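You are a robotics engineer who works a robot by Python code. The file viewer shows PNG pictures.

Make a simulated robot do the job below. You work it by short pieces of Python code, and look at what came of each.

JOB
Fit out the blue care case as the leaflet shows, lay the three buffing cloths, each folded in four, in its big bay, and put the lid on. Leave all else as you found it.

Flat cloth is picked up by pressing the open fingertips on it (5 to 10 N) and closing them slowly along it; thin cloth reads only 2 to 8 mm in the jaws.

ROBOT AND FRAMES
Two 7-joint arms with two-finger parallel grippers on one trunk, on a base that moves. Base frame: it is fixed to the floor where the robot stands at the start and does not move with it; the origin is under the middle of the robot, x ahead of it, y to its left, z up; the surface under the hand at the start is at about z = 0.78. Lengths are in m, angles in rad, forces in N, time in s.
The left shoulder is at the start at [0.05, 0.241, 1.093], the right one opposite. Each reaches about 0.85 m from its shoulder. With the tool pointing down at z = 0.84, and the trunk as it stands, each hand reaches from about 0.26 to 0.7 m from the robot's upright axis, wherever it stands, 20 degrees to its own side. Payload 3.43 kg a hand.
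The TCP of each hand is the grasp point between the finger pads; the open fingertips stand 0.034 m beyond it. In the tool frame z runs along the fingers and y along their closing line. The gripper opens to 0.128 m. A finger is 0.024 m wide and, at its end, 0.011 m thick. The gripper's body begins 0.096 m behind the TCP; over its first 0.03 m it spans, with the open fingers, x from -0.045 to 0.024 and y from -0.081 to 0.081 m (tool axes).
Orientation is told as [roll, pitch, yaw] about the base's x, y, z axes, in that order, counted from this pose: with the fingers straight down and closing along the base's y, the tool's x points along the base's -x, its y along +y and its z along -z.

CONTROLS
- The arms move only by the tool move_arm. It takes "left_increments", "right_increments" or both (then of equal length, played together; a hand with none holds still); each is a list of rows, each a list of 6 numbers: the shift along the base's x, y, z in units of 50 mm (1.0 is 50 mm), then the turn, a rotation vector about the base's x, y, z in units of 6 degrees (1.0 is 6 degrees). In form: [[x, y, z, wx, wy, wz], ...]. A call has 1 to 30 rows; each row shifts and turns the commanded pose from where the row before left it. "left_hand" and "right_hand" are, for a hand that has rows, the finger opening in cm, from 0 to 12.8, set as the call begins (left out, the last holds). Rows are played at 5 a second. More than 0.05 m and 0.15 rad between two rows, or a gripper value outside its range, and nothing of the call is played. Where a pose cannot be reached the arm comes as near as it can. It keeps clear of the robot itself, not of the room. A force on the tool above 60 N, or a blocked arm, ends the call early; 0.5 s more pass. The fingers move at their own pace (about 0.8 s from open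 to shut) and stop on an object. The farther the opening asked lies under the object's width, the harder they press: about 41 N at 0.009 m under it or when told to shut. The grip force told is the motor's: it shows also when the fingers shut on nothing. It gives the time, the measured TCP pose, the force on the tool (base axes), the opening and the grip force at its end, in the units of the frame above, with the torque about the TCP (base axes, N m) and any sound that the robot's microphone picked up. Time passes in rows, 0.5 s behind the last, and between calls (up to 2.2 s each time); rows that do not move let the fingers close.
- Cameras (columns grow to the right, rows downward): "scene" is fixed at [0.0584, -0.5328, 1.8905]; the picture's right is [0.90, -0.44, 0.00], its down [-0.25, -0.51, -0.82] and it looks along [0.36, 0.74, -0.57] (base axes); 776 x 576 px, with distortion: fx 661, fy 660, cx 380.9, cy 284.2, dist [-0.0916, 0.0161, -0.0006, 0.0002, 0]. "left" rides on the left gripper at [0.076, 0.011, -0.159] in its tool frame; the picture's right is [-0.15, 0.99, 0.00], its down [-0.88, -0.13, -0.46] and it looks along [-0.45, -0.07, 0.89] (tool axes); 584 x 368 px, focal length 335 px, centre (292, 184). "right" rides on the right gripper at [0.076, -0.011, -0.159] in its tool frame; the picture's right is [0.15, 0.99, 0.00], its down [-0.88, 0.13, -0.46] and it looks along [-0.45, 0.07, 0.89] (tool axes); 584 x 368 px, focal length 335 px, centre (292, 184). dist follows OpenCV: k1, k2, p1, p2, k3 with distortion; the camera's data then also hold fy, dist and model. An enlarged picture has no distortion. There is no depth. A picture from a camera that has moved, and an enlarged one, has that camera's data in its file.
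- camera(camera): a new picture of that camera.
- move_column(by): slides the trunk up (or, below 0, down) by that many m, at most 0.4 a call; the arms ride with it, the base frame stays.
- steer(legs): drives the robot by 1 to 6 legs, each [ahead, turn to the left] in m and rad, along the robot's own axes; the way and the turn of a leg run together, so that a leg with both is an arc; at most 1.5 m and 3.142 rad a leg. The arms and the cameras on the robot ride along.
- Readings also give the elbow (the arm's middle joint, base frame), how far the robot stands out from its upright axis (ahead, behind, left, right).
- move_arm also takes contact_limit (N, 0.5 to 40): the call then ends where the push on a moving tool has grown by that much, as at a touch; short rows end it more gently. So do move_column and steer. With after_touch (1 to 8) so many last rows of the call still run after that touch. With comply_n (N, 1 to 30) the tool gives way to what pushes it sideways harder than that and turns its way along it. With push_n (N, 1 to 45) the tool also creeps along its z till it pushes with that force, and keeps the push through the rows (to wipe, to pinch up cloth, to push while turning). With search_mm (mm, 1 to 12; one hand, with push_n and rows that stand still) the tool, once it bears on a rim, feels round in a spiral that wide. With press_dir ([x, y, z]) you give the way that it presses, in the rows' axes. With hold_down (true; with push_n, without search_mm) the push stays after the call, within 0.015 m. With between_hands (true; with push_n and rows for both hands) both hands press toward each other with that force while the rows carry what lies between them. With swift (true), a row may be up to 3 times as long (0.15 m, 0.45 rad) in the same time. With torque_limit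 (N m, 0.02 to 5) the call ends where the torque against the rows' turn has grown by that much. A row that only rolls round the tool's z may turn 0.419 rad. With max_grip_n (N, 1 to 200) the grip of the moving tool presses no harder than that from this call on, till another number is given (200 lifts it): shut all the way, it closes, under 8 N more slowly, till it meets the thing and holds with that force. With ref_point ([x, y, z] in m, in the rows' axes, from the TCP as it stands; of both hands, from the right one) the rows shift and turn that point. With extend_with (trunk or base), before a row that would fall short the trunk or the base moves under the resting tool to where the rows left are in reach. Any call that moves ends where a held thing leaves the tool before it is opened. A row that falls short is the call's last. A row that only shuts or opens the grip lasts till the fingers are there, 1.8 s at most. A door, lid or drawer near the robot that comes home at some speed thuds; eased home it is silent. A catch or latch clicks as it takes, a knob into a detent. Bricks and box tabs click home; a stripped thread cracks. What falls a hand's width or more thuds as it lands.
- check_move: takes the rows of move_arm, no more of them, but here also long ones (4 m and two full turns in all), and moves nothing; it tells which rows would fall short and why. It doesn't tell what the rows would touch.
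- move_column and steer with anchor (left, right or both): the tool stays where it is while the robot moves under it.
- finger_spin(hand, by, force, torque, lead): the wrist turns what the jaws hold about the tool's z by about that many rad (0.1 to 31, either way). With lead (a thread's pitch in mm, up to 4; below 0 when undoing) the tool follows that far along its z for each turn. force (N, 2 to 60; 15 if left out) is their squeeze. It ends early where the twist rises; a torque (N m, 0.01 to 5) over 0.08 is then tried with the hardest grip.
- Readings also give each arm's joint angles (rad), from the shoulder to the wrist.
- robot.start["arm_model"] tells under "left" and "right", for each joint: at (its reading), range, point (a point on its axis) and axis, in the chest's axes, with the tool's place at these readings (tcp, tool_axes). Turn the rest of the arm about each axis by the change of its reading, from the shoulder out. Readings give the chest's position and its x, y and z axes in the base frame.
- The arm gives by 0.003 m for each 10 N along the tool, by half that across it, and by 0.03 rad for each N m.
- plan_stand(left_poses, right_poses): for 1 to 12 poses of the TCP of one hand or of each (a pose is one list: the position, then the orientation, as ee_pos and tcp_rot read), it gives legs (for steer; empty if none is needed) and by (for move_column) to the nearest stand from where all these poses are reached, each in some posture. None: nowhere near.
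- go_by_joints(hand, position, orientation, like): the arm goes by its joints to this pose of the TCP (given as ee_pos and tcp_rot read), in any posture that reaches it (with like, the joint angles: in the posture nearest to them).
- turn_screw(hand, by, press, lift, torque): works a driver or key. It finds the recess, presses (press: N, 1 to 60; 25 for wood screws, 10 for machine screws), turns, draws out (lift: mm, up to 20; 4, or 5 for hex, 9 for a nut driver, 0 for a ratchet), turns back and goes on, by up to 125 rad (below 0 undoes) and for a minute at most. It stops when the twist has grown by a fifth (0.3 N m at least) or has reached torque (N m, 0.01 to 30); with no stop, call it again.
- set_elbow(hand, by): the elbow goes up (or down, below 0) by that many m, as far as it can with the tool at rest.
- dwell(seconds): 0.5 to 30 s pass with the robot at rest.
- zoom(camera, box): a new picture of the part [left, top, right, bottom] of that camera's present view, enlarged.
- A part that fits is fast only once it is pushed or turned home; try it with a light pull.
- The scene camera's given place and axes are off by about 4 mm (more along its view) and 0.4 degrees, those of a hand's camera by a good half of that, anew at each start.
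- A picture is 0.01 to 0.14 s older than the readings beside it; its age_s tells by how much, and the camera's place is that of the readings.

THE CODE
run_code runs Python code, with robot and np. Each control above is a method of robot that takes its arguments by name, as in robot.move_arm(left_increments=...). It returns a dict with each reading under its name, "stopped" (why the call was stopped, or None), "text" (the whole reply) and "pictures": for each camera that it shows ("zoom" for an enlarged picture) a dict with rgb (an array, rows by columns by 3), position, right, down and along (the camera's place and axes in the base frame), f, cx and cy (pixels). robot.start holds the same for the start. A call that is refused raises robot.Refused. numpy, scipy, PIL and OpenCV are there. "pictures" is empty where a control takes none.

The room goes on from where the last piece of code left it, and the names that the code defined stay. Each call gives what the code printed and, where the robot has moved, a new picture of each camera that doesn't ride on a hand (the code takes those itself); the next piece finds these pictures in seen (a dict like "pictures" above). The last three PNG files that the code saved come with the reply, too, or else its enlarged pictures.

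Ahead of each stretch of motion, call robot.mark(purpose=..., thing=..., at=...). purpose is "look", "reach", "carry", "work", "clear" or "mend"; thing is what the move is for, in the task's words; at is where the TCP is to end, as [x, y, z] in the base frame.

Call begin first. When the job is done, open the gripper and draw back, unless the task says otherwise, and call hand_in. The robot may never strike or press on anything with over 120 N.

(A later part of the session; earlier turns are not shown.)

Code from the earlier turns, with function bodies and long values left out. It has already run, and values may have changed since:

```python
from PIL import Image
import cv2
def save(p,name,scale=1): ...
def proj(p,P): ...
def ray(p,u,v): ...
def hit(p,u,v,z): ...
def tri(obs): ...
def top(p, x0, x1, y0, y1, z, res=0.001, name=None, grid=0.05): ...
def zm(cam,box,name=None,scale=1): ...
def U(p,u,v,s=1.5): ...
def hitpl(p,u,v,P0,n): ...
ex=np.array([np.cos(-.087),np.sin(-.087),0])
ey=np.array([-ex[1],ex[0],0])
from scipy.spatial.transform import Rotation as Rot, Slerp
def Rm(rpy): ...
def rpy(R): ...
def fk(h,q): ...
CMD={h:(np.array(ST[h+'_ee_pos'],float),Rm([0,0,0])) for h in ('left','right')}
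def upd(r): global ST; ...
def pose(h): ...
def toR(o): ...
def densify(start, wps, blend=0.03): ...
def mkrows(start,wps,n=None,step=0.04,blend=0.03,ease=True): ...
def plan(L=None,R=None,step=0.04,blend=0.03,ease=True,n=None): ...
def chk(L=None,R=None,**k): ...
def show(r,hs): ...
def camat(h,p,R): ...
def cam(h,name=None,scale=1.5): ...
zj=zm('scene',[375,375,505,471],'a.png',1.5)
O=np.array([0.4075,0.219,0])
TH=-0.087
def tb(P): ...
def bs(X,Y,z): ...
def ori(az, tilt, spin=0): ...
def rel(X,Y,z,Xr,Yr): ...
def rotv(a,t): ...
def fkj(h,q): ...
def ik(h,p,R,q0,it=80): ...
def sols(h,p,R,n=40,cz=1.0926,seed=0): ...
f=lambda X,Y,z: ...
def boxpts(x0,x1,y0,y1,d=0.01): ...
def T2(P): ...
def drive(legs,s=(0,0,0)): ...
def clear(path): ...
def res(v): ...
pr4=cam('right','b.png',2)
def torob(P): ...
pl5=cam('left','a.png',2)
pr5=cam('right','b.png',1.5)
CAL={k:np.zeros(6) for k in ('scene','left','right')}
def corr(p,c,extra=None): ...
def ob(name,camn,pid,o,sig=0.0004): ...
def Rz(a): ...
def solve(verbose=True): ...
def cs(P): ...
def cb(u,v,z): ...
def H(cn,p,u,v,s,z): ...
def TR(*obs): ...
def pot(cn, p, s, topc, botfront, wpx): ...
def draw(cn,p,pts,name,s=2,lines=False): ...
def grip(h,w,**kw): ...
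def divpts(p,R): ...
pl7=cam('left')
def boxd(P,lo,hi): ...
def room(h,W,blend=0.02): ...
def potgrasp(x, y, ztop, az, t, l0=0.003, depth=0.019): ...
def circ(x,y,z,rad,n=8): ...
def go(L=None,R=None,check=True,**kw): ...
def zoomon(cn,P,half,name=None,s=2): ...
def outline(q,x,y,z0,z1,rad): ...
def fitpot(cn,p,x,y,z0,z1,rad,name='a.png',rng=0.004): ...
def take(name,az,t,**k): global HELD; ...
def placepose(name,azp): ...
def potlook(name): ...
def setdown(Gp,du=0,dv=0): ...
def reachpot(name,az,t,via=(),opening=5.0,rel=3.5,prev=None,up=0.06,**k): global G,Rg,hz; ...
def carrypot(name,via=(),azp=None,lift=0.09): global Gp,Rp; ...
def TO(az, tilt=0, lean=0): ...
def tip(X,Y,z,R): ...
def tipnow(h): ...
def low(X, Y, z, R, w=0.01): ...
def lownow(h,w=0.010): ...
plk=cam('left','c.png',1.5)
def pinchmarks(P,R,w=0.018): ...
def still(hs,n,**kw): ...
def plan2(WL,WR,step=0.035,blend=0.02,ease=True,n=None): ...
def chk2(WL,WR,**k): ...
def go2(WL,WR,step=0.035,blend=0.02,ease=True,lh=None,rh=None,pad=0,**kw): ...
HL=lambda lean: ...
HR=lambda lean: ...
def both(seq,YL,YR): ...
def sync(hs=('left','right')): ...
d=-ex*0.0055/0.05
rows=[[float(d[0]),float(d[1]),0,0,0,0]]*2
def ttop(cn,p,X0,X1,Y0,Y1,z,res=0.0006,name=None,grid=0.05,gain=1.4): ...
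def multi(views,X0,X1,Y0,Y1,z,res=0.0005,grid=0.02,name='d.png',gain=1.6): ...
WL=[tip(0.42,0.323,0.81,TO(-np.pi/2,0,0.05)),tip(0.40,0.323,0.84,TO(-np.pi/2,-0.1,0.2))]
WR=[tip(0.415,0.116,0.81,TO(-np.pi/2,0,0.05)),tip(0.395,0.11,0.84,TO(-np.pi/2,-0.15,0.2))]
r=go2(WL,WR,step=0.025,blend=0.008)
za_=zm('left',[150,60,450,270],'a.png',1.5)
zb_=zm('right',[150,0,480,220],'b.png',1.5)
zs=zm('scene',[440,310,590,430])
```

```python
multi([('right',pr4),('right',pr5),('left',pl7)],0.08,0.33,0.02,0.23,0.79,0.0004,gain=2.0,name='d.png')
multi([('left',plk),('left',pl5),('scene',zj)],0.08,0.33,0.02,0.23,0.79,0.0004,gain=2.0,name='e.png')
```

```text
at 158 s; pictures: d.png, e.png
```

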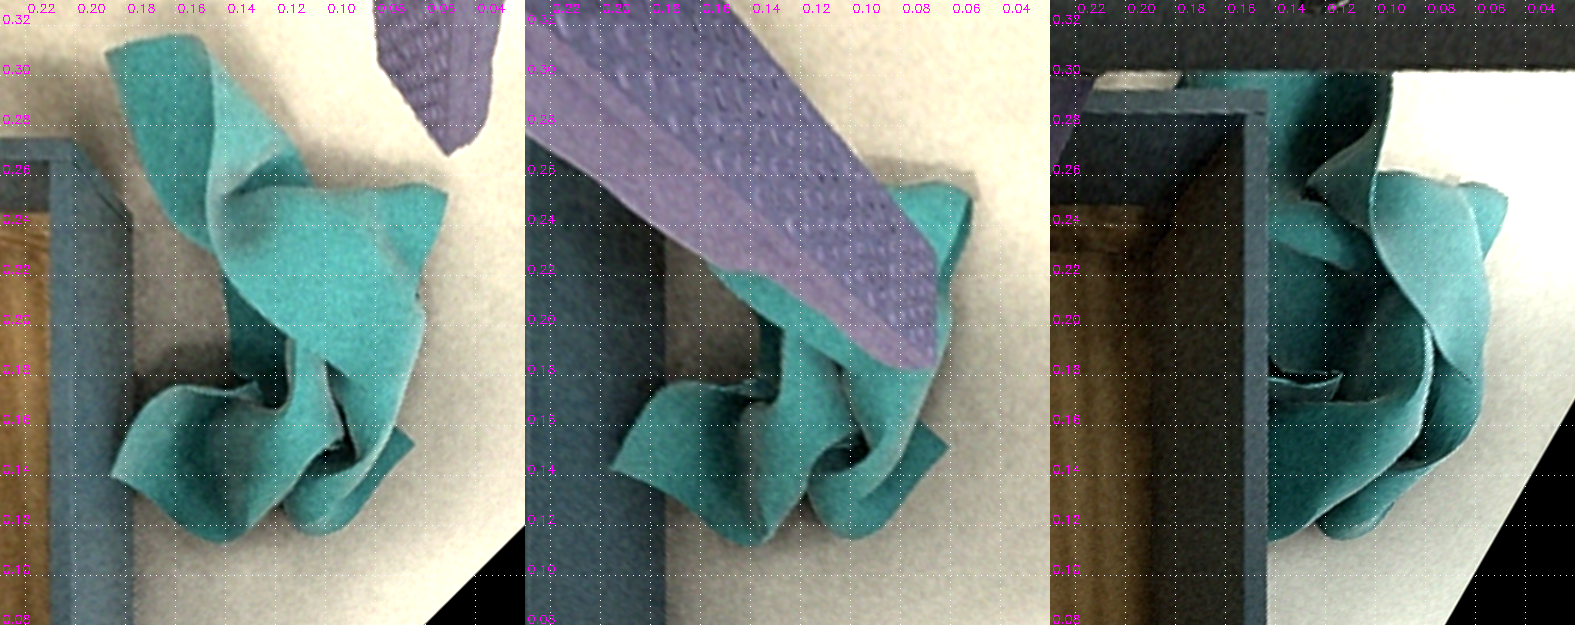

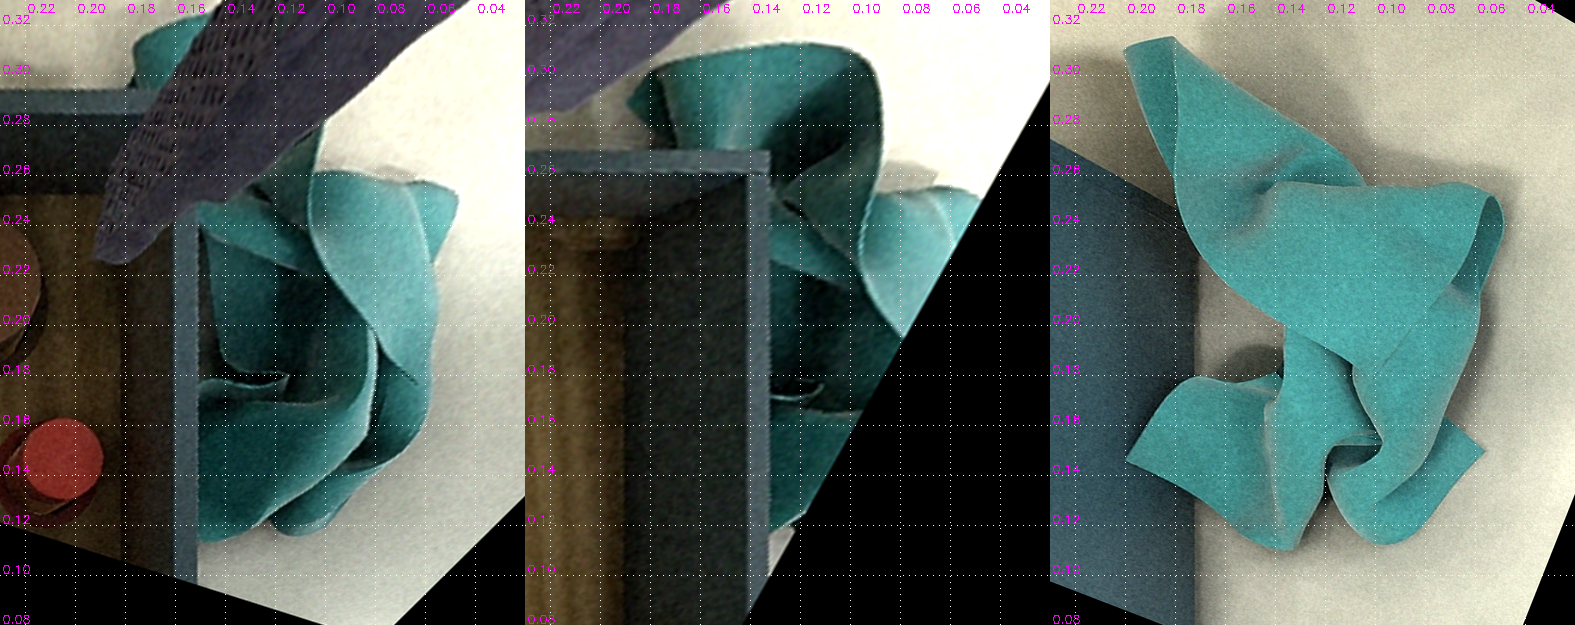

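```python
RC=TO(-0.035,0.25); PCt=(0.426,0.2225)
WL=[tip(0.41,0.29,0.84,TO(-1.0,0.05,0.15)),low(*PCt,0.82,RC),low(*PCt,0.786,RC)]
WR=[tip(0.32,0.02,0.875,TO(-1.1,-0.1,0.1)),tip(0.21,-0.01,0.915,TO(-0.3,0)),tip(0.19,-0.01,0.92,TO(-0.2,0))]
robot.mark(purpose='reach',thing='yellow buffing cloth',at=WL[-1][0].tolist())
r=go2(WL,WR,step=0.04,blend=0.012,lh=5.0,rh=9.0); sync()
pa=cam('left'); draw('left',pa,pinchmarks(PCt,RC,0.025),'a.png'); pb=cam('right','b.png',2)
zs=zm('scene',[440,310,590,430]); multi([('left',pa),('scene',zs)],0.35,0.52,0.07,0.37,0.783,0.0004,gain=2.0)
```

```text
every row is in reach {'lshelf': 0.038} tip dist 0.213..0.363 end 0.363
t=161.2 stop=None
 l p=[0.8526, 0.4034, 0.8212] o=[0.005, -0.248, -0.12] F=[-1.6, 1.1, -2.1] T=[-0.08, -0.35, -0.01] w=0.0498 g=0.0 el=[0.622, 0.6541, 1.076] q=[1.5, -0.18, -1.64, 0.76, 1.36, -1.34, 0.94]
 r p=[0.5952, 0.1922, 0.9537] o=[-0.002, -0.002, -0.29] F=[0.7, 0.9, -0.2] T=[-0.2, 0.16, -0.01] w=0.0899 g=0.1 el=[0.385, -0.019, 1.151] q=[2.03, 1.2, -1.76, 2.14, -1.31, 1.68, -2.0] 
  chest [0.2591, 0.5155, 1.0971] ["left joints allow a turn about the tool's z of: [3.84, -2.094]", "right joints allow a turn about the tool's z of: [5.061, -0.873]", 'stops so far: 1']
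{'left': array([0.4357, 0.2223, 0.7882]), 'right': array([ 0.1894, -0.0105,  0.9197])}
at 161 s; pictures: scene, a.png, b.png, d.png
```

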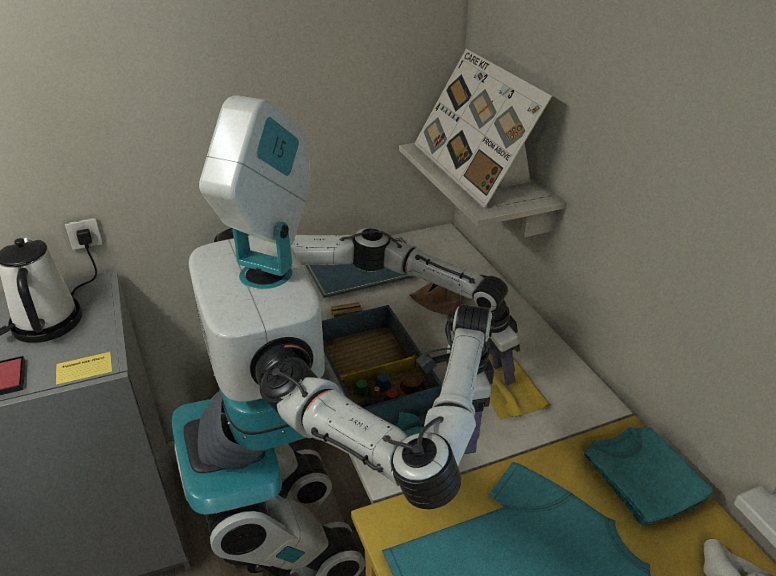

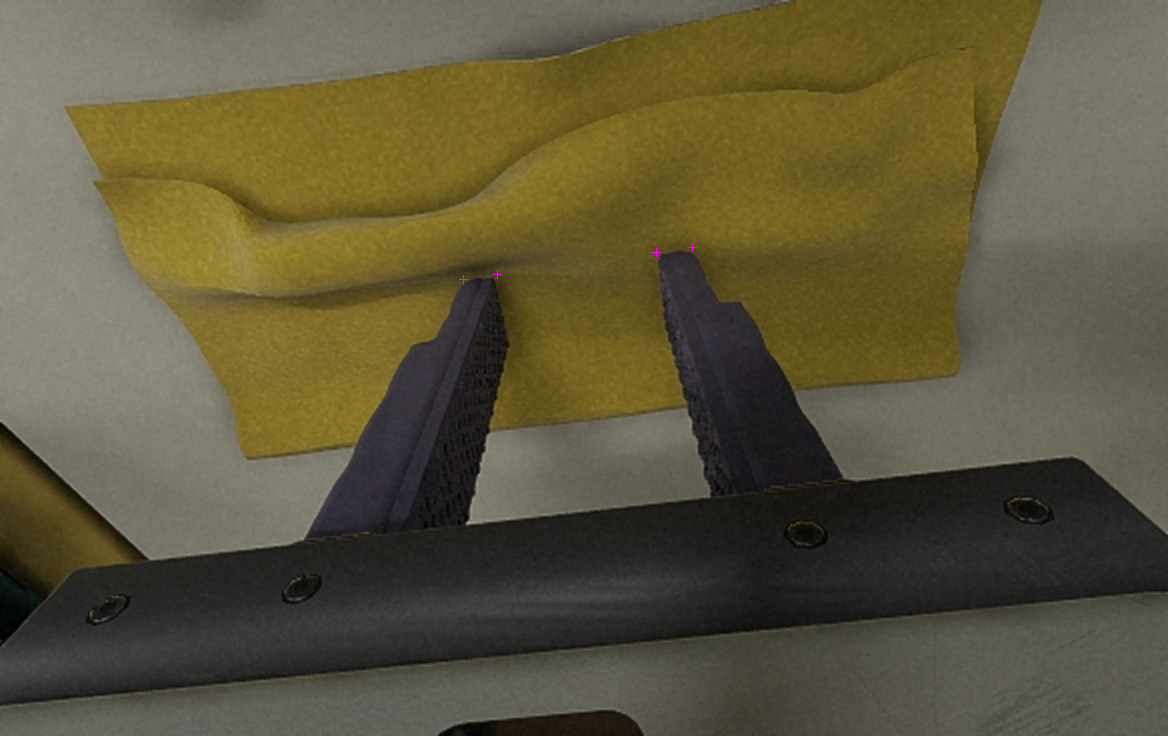

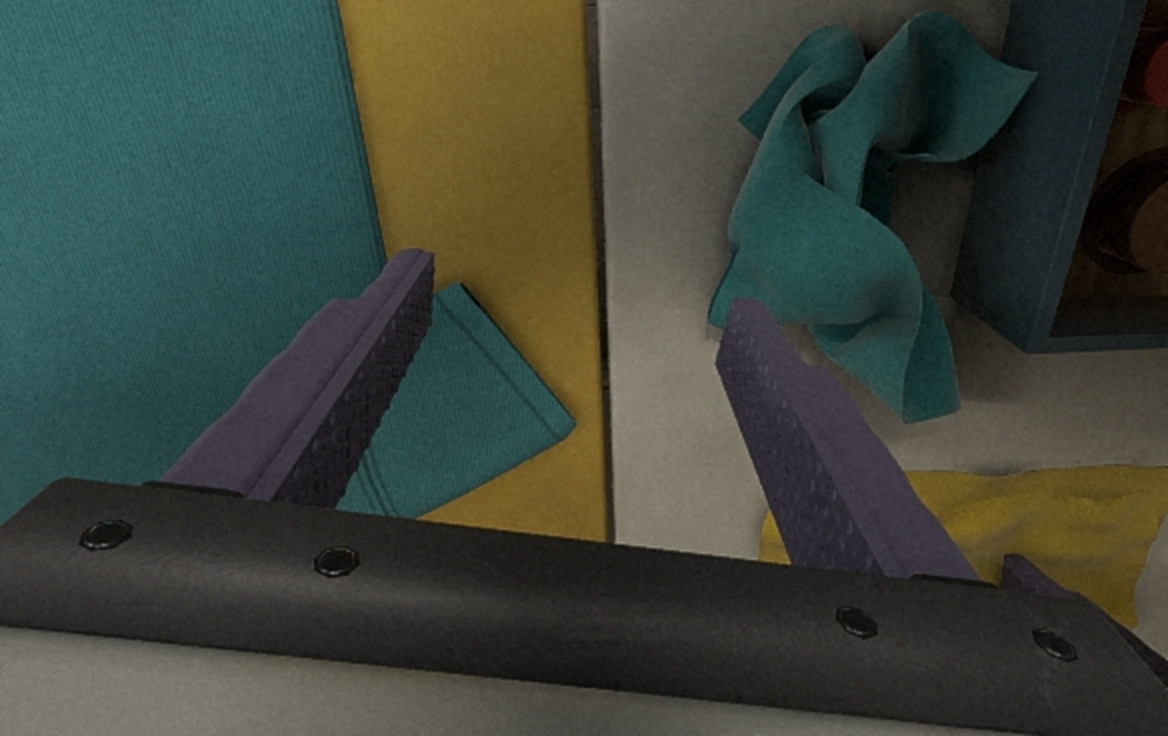

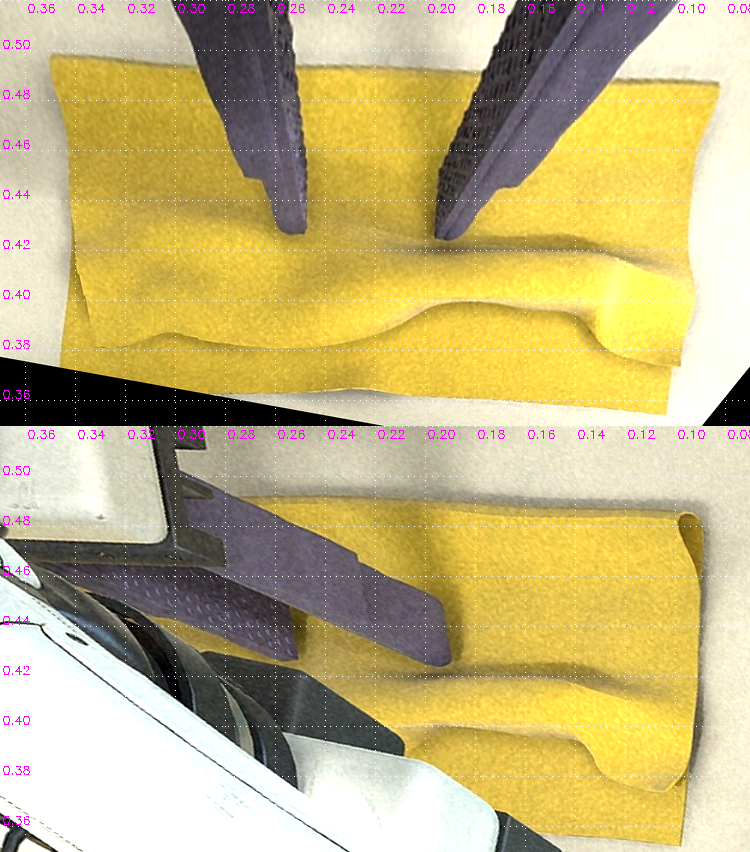

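```python
robot.mark(purpose='work',thing='yellow buffing cloth',at=low(*PCt,0.782,RC)[0].tolist())
r=still(['left'],4,push_n=7,press_dir=[0,0,-1])
r=still(['left'],7,push_n=7,press_dir=[0,0,-1],left_hand=0,max_grip_n=7.5)
pa=cam('left','a.png',1.5); zs=zm('scene',[440,320,580,425],'c.png',1.2)
```

```text
t=162.2 stop=None
 l p=[0.8525, 0.4035, 0.8172] o=[0.003, -0.251, -0.121] F=[-2.5, 3.2, 8.1] T=[-0.32, -0.23, 0.08] w=0.0498 g=0.1 el=[0.622, 0.654, 1.073] q=[1.49, -0.18, -1.64, 0.76, 1.35, -1.33, 0.94] 
  chest [0.2582, 0.5159, 1.0972] ["left joints allow a turn about the tool's z of: [3.84, -2.094]", 'stops so far: 1']
{'left': array([0.426 , 0.2226, 0.7818])}
t=167.2 stop=None
 l p=[0.8528, 0.4035, 0.8174] o=[0.005, -0.253, -0.122] F=[0.4, 2.8, 7.6] T=[-0.42, -0.01, -0.1] w=0.0106 g=5.4 el=[0.622, 0.654, 1.073] q=[1.49, -0.18, -1.63, 0.76, 1.35, -1.33, 0.94] 
  chest [0.2585, 0.5157, 1.0971] ["left joints allow a turn about the tool's z of: [3.84, -2.094]", 'stops so far: 1']
{'left': array([0.4264, 0.2227, 0.782 ])}
at 167 s; pictures: scene, a.png, c.png
```

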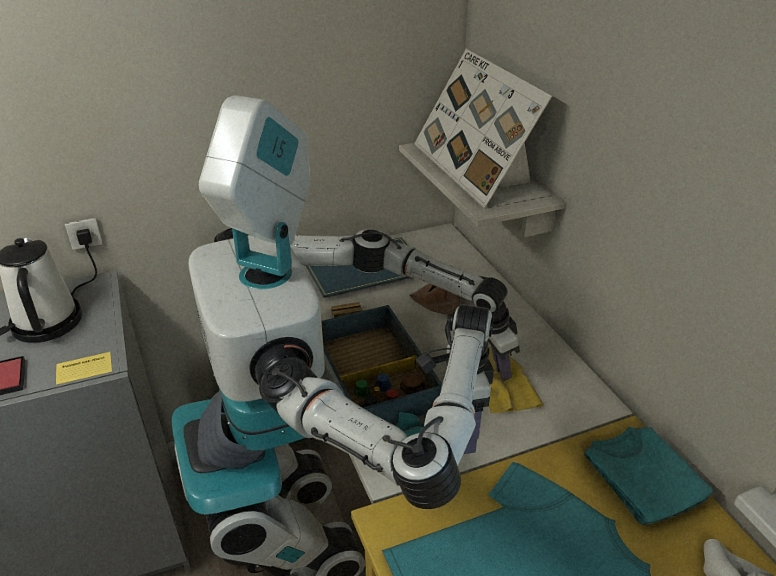

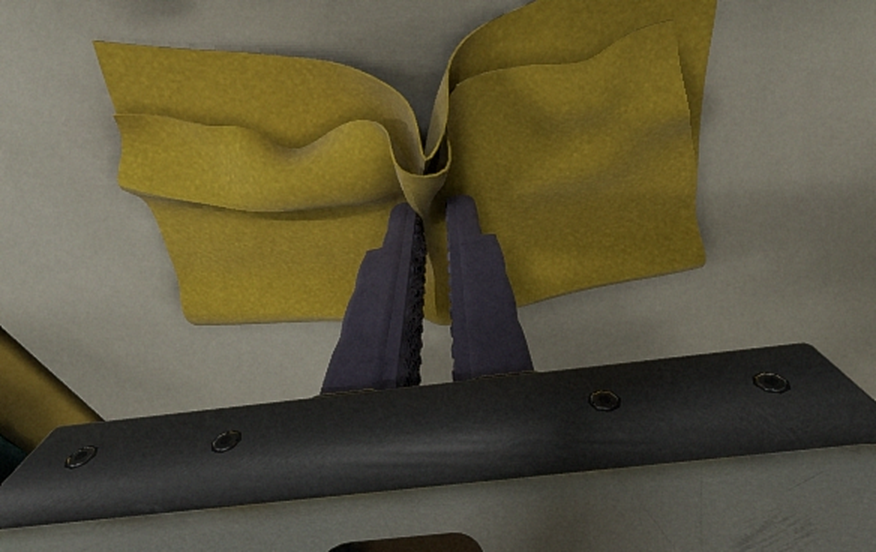

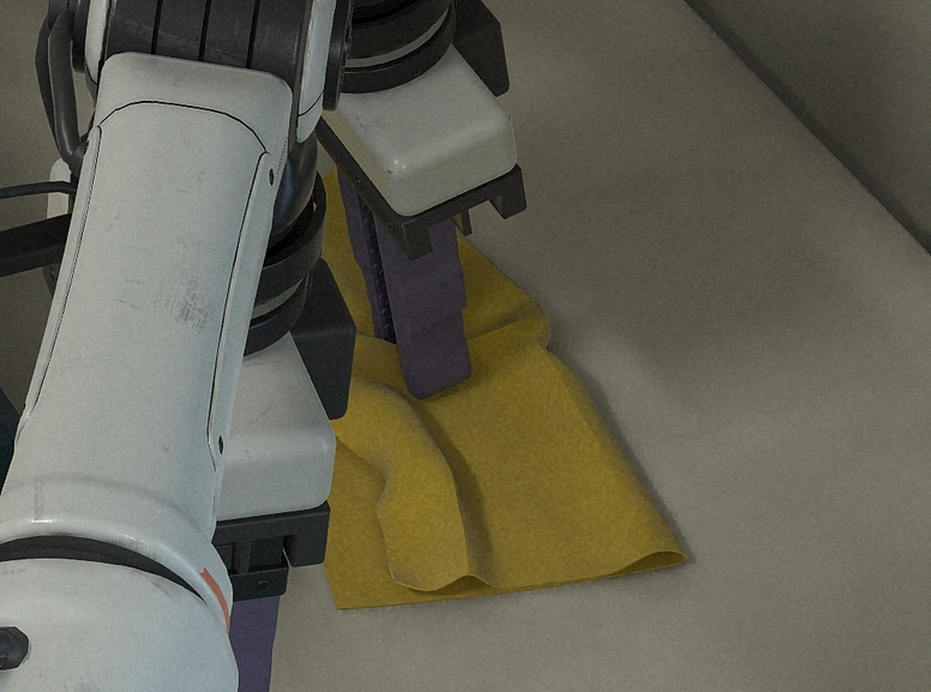

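```python
def go1(h,W,**k):
    o='right' if h=='left' else 'left'
    return go(**{('L' if h=='left' else 'R'):W},**k)
r=still(['left'],1,left_hand=0,max_grip_n=30)
def TB(lean,tilt=0.25,az=0.0): # lean>0 swings the fingers toward +Y (wrist toward -Y)
    return Rz(TH)@Rot.from_euler('x',lean).as_matrix()@ori(az,tilt)
print(TB(0.4)[:,2])
W=[tip(0.42,0.23,0.87,RC),tip(0.36,0.28,0.975,TB(0.0)),tip(0.22,0.43,0.985,TB(0.1)),tip(0.145,0.475,0.975,TB(0.15))]
for ln in (0.3,0.5): print(chk(L=W+[tip(0.145,0.49,0.90,TB(0.15)),tip(0.145,0.40,0.80,TB(ln))]),room('left',W))
```

```text
t=168.3 stop=None
 l p=[0.8527, 0.403, 0.8172] o=[0.002, -0.251, -0.122] F=[-1.2, 1.1, 6.1] T=[-0.23, 0.08, 0.06] w=0.0022 g=23.6 el=[0.622, 0.654, 1.072] q=[1.49, -0.18, -1.63, 0.76, 1.35, -1.33, 0.93] 
  chest [0.2585, 0.5156, 1.0971] ["left joints allow a turn about the tool's z of: [3.84, -2.094]", 'stops so far: 1']
{'left': array([0.4263, 0.2221, 0.7818])}
[ 0.2793  0.3544 -0.8924]
every row is in reach {'shelf': 0.046}
every row is in reach {'shelf': 0.046}
at 168 s; pictures: scene
```

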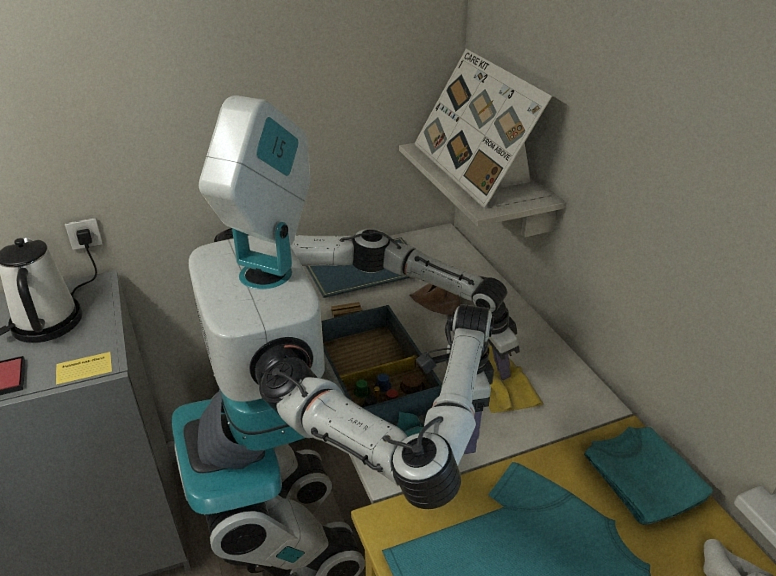

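```python
robot.mark(purpose='carry',thing='yellow buffing cloth',at=tip(0.145,0.40,0.80,TB(0.4))[0].tolist())
r=go(L=W[:2],step=0.025,blend=0.02); sync(['left'])
pa=cam('left','a.png',1.5); pb=cam('right','b.png',1.5); zs=zm('scene',[400,250,580,400],'c.png',1.2)
```

```text
t=170.7 stop=None
 l p=[0.7812, 0.467, 1.0038] o=[0.002, -0.248, -0.089] F=[-1.0, 2.3, -3.4] T=[-0.21, -0.29, 0.02] w=0.0022 g=23.5 el=[0.63, 0.751, 1.17] q=[1.8, 0.14, -1.45, 1.34, 1.52, -1.68, 1.19] 
  chest [0.2592, 0.5156, 1.0976] ["left joints allow a turn about the tool's z of: [4.189, -1.745]", 'stops so far: 1']
at 171 s; pictures: scene, a.png, b.png, c.png
```

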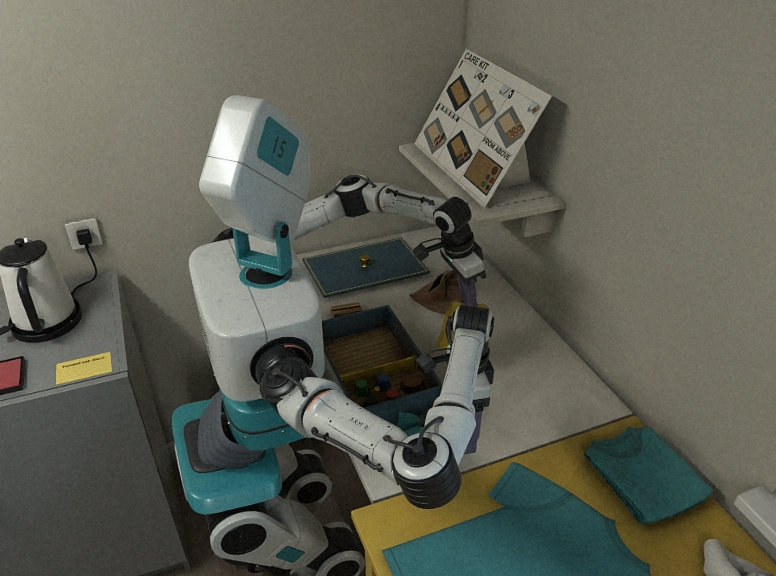

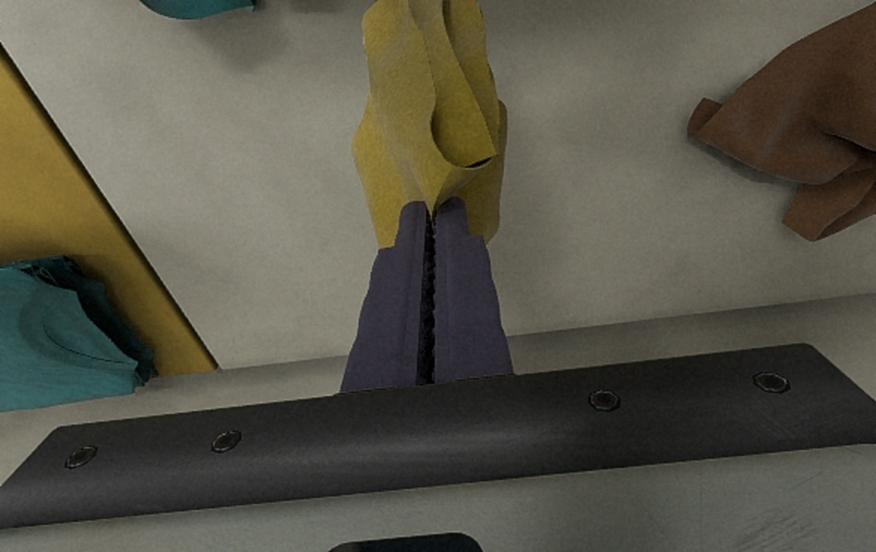

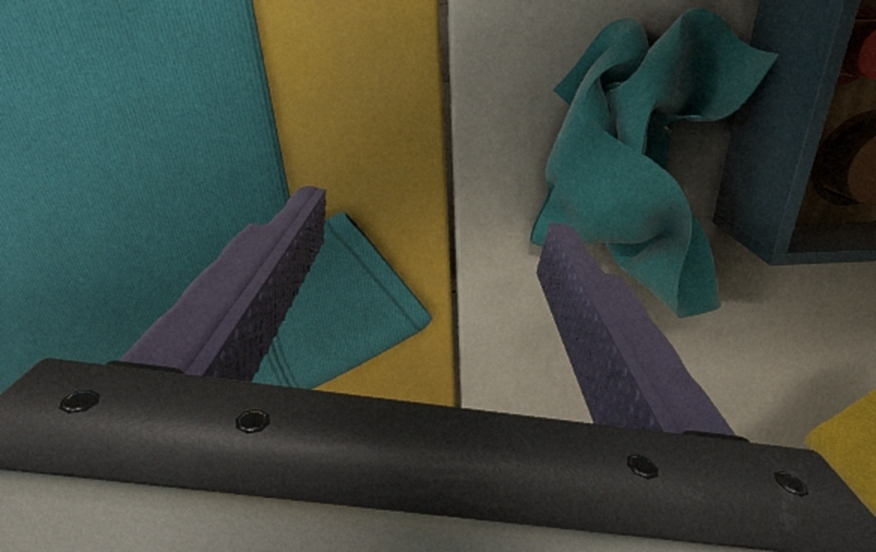

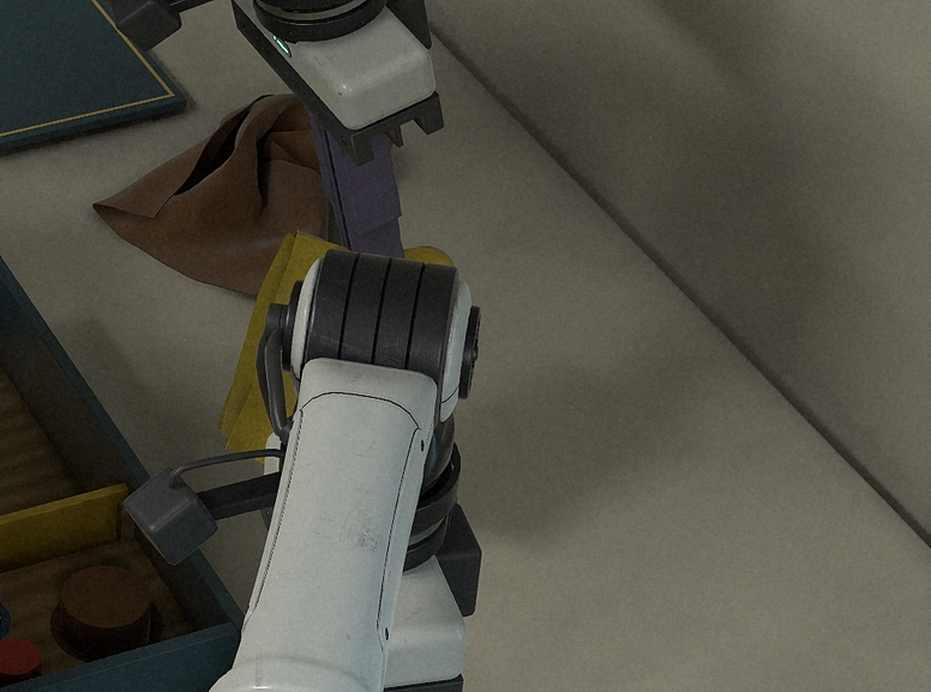

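```python
W=[tip(0.26,0.40,1.0,TB(0.08)),tip(0.16,0.47,0.985,TB(0.15))]
r=go(L=W,step=0.025,blend=0.02); sync(['left'])
pa=cam('left','a.png',1.5); zs=zm('scene',[300,280,440,390],'c.png',1.5)
```

```text
t=174.7 stop=None
 l p=[0.5992, 0.6703, 1.0168] o=[0.152, -0.244, -0.127] F=[-0.3, 1.8, -1.3] T=[-0.18, -0.17, -0.02] w=0.0022 g=23.7 el=[0.552, 0.94, 1.203] q=[2.04, 0.78, -1.44, 2.33, 1.87, -1.81, 1.52] 
  chest [0.259, 0.5157, 1.0966] ["left joints allow a turn about the tool's z of: [4.538, -1.571]", 'stops so far: 1']
at 175 s; pictures: scene, a.png, c.png
```

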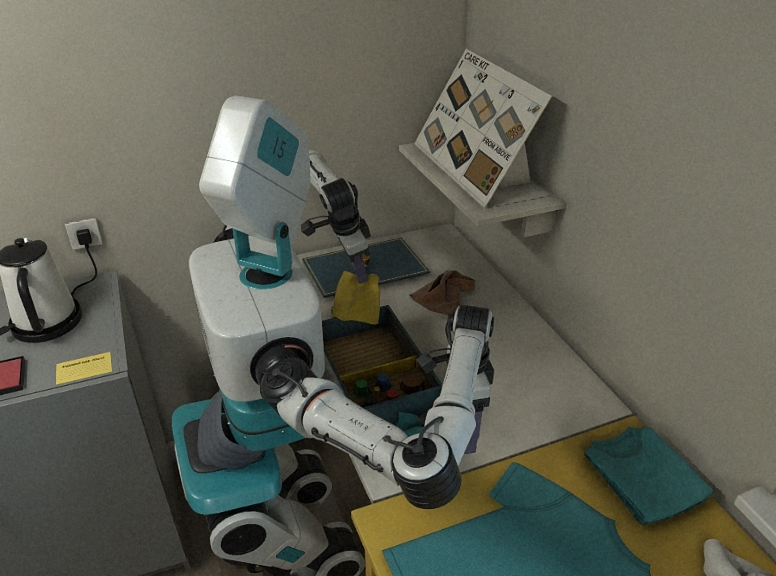

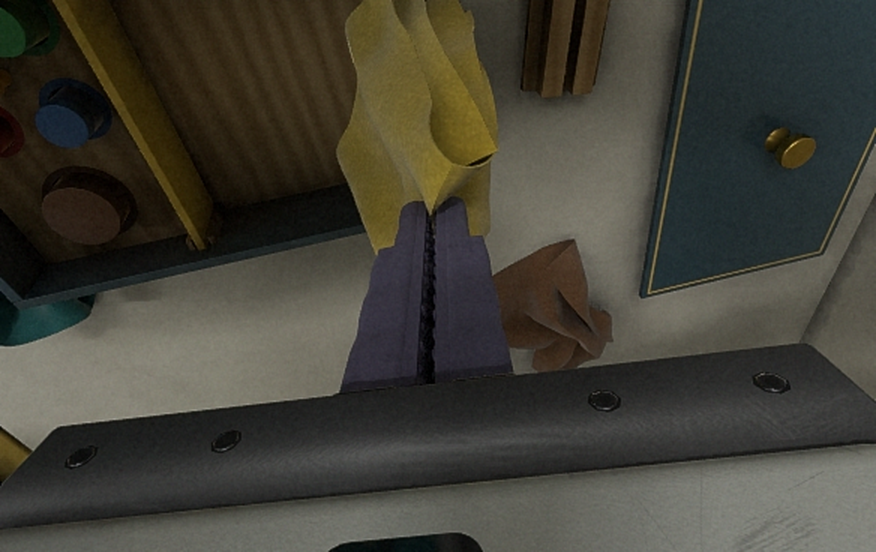

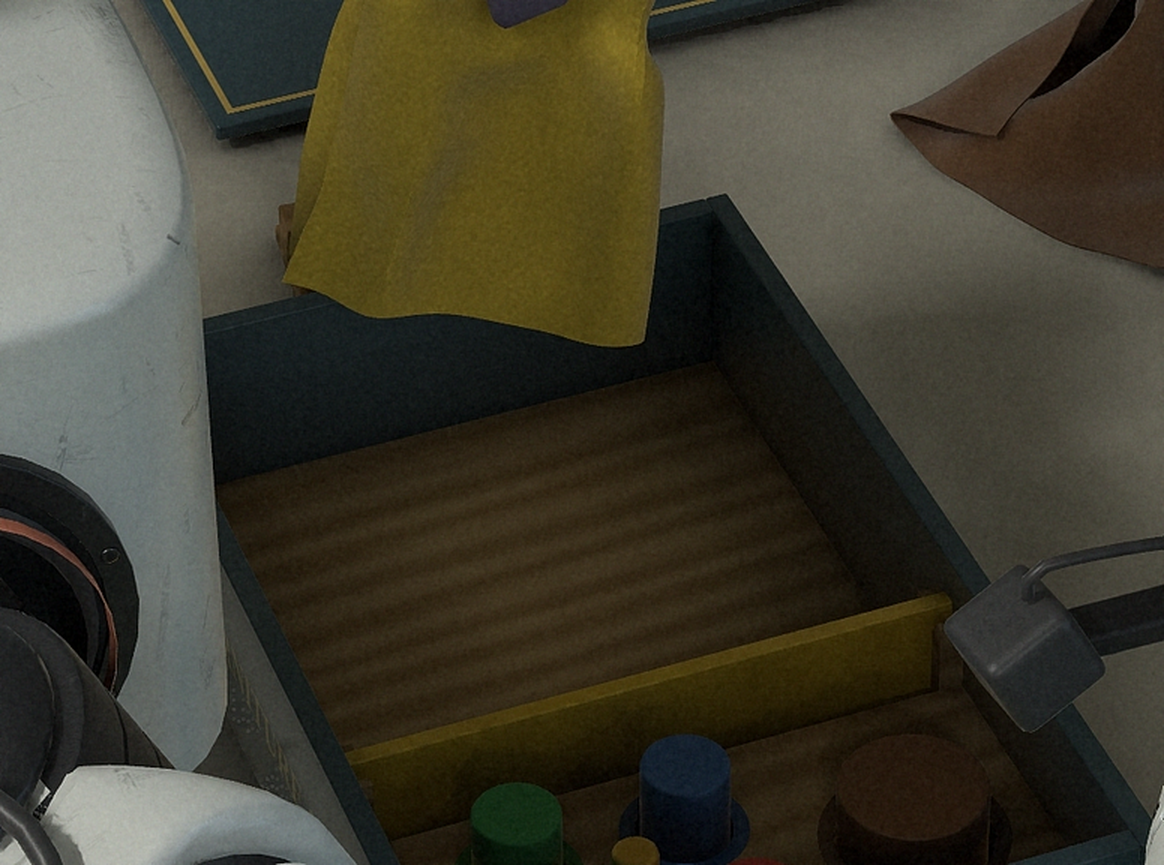

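```python
zs2_=zm('scene',[305,245,415,335],'a.png',1.3)
q=corr(zs,CAL['scene'])
for Y in (0.45,0.47):
    print(Y,[tb(hitpl(q,*U(zs,*uv)[1:],bs(0,Y,0),ey)).round(3).tolist() for uv in [(284,282),(380,317),(645,344),(663,90)]])
print(tipnow('left'),tb(cb(-0.0996,0.1597,0)),tb(cb(0.0996,-0.033,0)))
```

```text
0.45 [[0.072, 0.45, 0.909], [0.103, 0.45, 0.887], [0.192, 0.45, 0.85], [0.199, 0.45, 0.949]]
0.47 [[0.078, 0.47, 0.893], [0.109, 0.47, 0.87], [0.2, 0.47, 0.833], [0.206, 0.47, 0.934]]
[0.1601 0.4711 0.9842] [0.0401 0.5074 0.    ] [0.2393 0.3148 0.    ]
at 175 s; pictures: a.png
```

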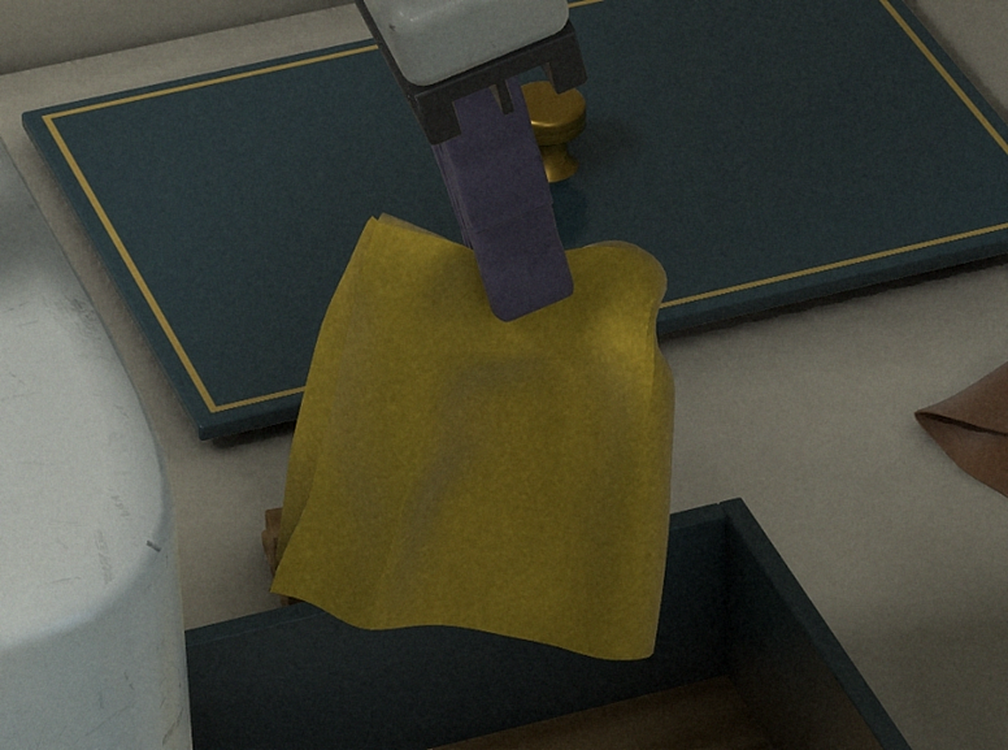

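```python
TL=lambda lean,tilt=0.55: TO(-np.pi/2,tilt,-lean)   # lean>0: wrist toward +X
W=[tip(0.135,0.43,0.985,TO(-0.9,0.4,-0.1)),tip(0.105,0.41,0.97,TL(0.25)),tip(0.095,0.41,0.925,TL(0.28))]
W2=[tip(0.105,0.41,0.895,TL(0.3)),tip(0.145,0.41,0.85,TL(0.35)),tip(0.178,0.41,0.806,TL(0.35))]
print(chk(L=W+W2))
r=go(L=W,step=0.025,blend=0.015); sync(['left'])
pa=cam('left','a.png',1.5); zs=zm('scene',[305,280,425,375],'c.png',1.4)
```

```text
every row is in reach
t=180.5 stop=None
 l p=[0.5473, 0.6358, 0.9529] o=[-0.325, -0.529, -1.489] F=[-0.2, 1.2, -2.3] T=[-0.29, 0.06, 0.19] w=0.0022 g=23.3 el=[0.485, 1.02, 1.088] q=[1.46, 1.18, -1.25, 2.29, 2.15, -1.37, -0.39] 
  chest [0.2591, 0.5156, 1.0968] ["left joints allow a turn about the tool's z of: [2.618, -3.491]", 'stops so far: 1']
at 181 s; pictures: scene, a.png, c.png
```

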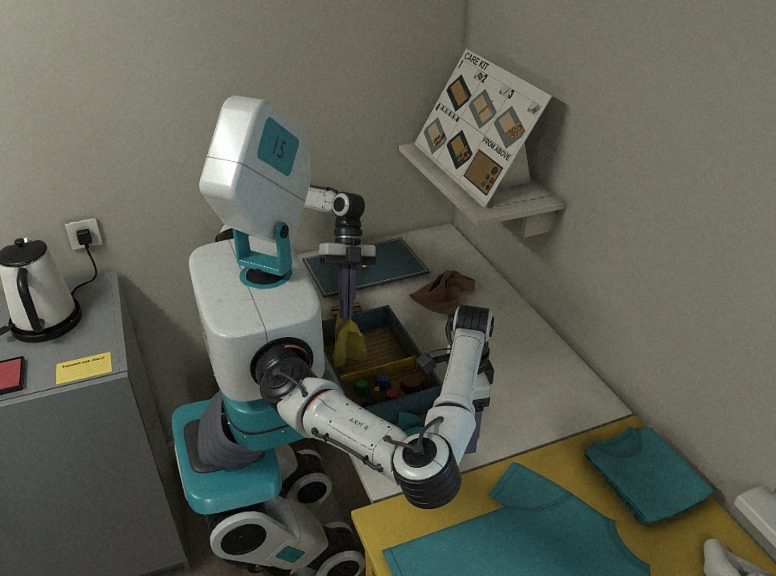

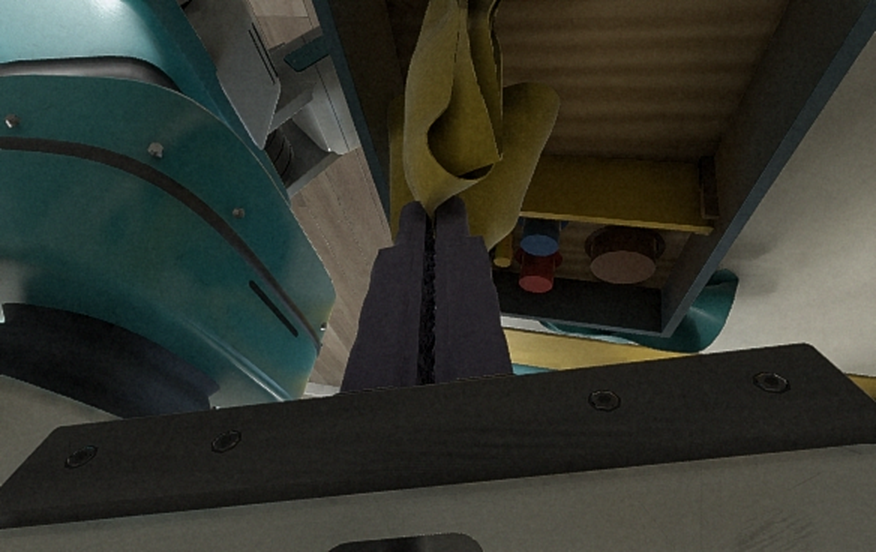

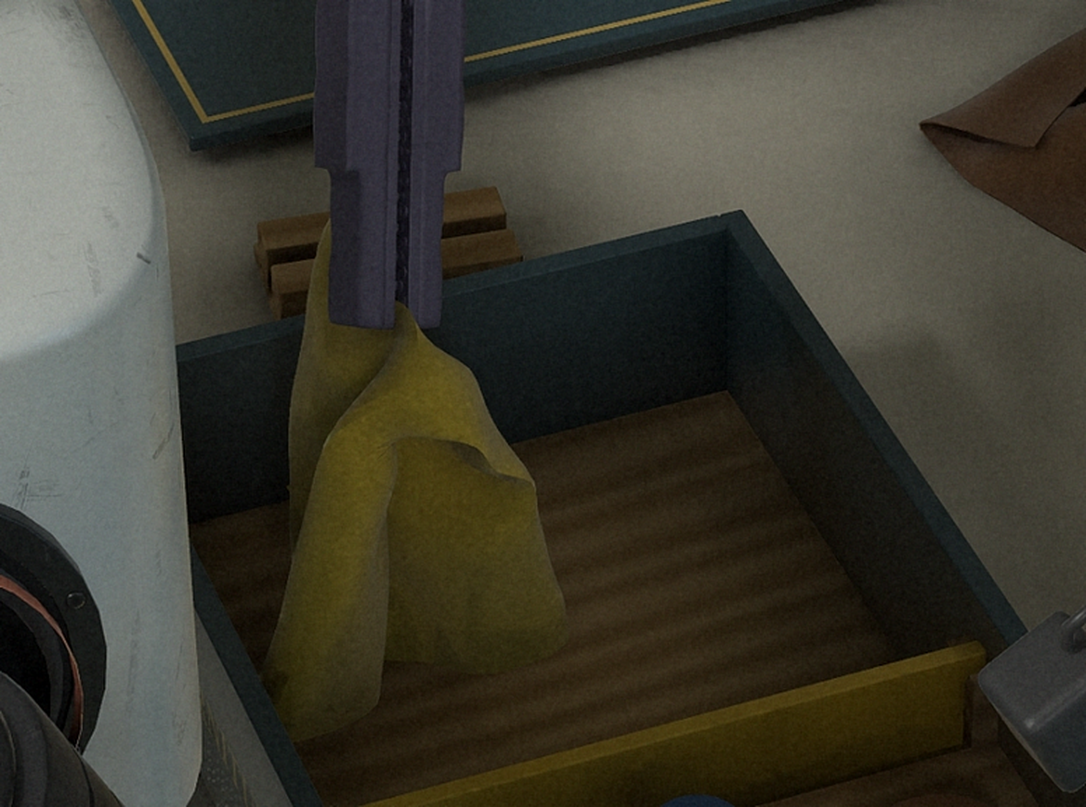

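```python
X_,e=TR(('left',pa,558,95,1.5),('scene',zs,566,640,1.4)); print('lead corner',tb(X_),e)
W=[tip(0.04,0.41,0.922,TL(0.55))]
r=go(L=W,step=0.02); sync(['left'])
pa=cam('left','a.png',1.5); zs=zm('scene',[305,280,425,375],'c.png',1.4)
```

```text
lead corner [0.1383 0.3853 0.8134] [array([0.8, 0.3]), array([-1.6,  0.4])]
t=183.0 stop=None
 l p=[0.4992, 0.6402, 0.9466] o=[-0.62, -0.457, -1.347] F=[-0.5, 1.0, -1.5] T=[-0.11, 0.02, 0.39] w=0.0022 g=23.6 el=[0.483, 1.021, 1.081] q=[1.41, 1.19, -1.31, 2.3, 2.3, -1.4, -0.33] 
  chest [0.259, 0.5157, 1.0974] ["left joints allow a turn about the tool's z of: [2.793, -3.491]", 'stops so far: 1']
at 183 s; pictures: scene, a.png, c.png
```

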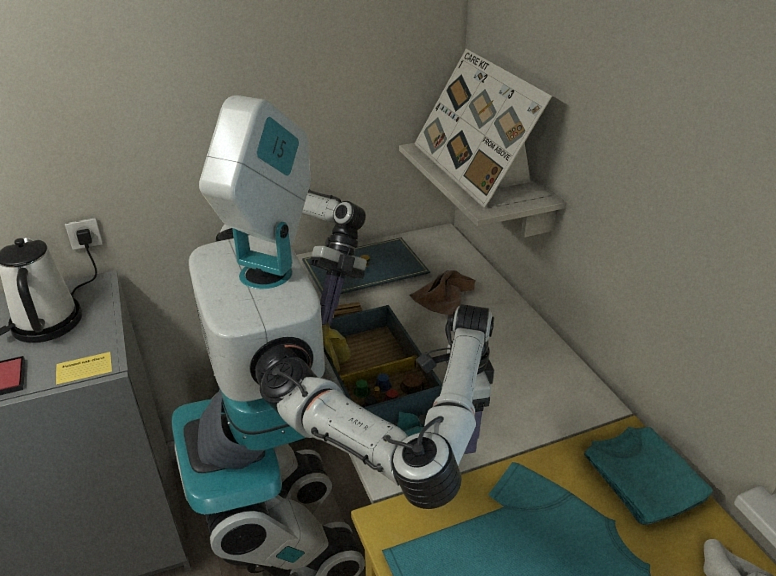

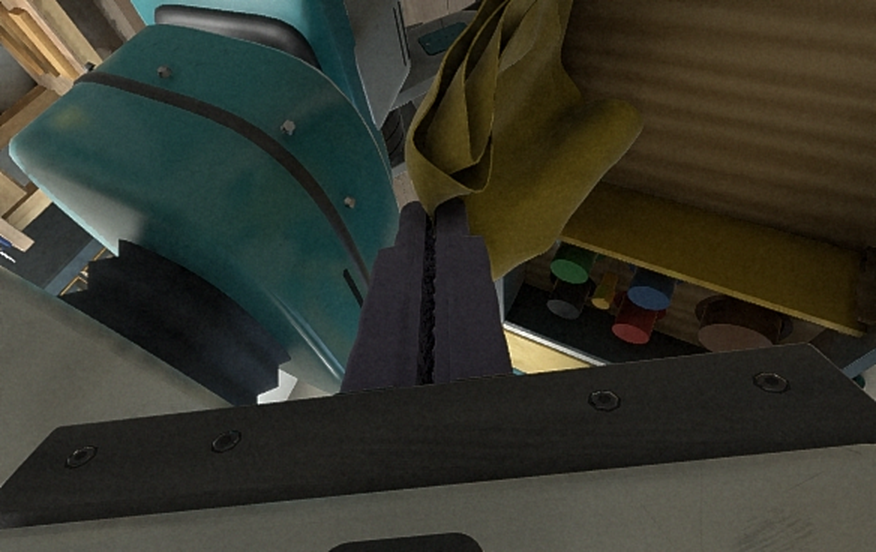

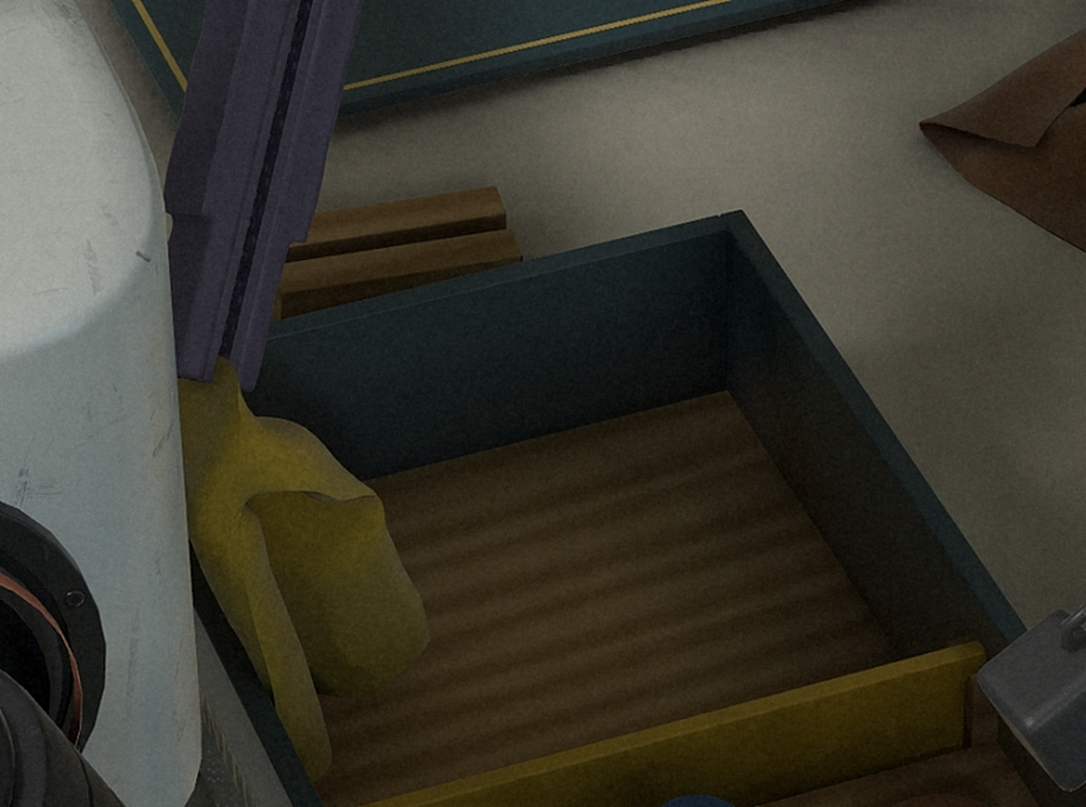

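```python
W=[tip(0.06,0.41,0.897,TL(0.55)),tip(0.115,0.41,0.888,TL(0.52)),tip(0.158,0.41,0.868,TL(0.45)),tip(0.183,0.41,0.84,TL(0.35))]
r=go(L=W,step=0.014,blend=0.01); sync(['left'])
pa=cam('left','a.png',1.5); zs=zm('scene',[310,300,430,395],'c.png',1.4)
```

```text
t=186.1 stop=None
 l p=[0.6366, 0.6278, 0.8665] o=[-0.4, -0.513, -1.447] F=[-1.4, 1.3, -1.5] T=[-0.31, -0.12, 0.57] w=0.0022 g=24.2 el=[0.531, 0.983, 1.052] q=[1.31, 0.98, -1.38, 1.9, 2.03, -1.36, -0.63] 
  chest [0.2591, 0.5156, 1.0964] ["left joints allow a turn about the tool's z of: [2.443, -4.014]", 'stops so far: 1']
at 187 s; pictures: scene, a.png, c.png
```

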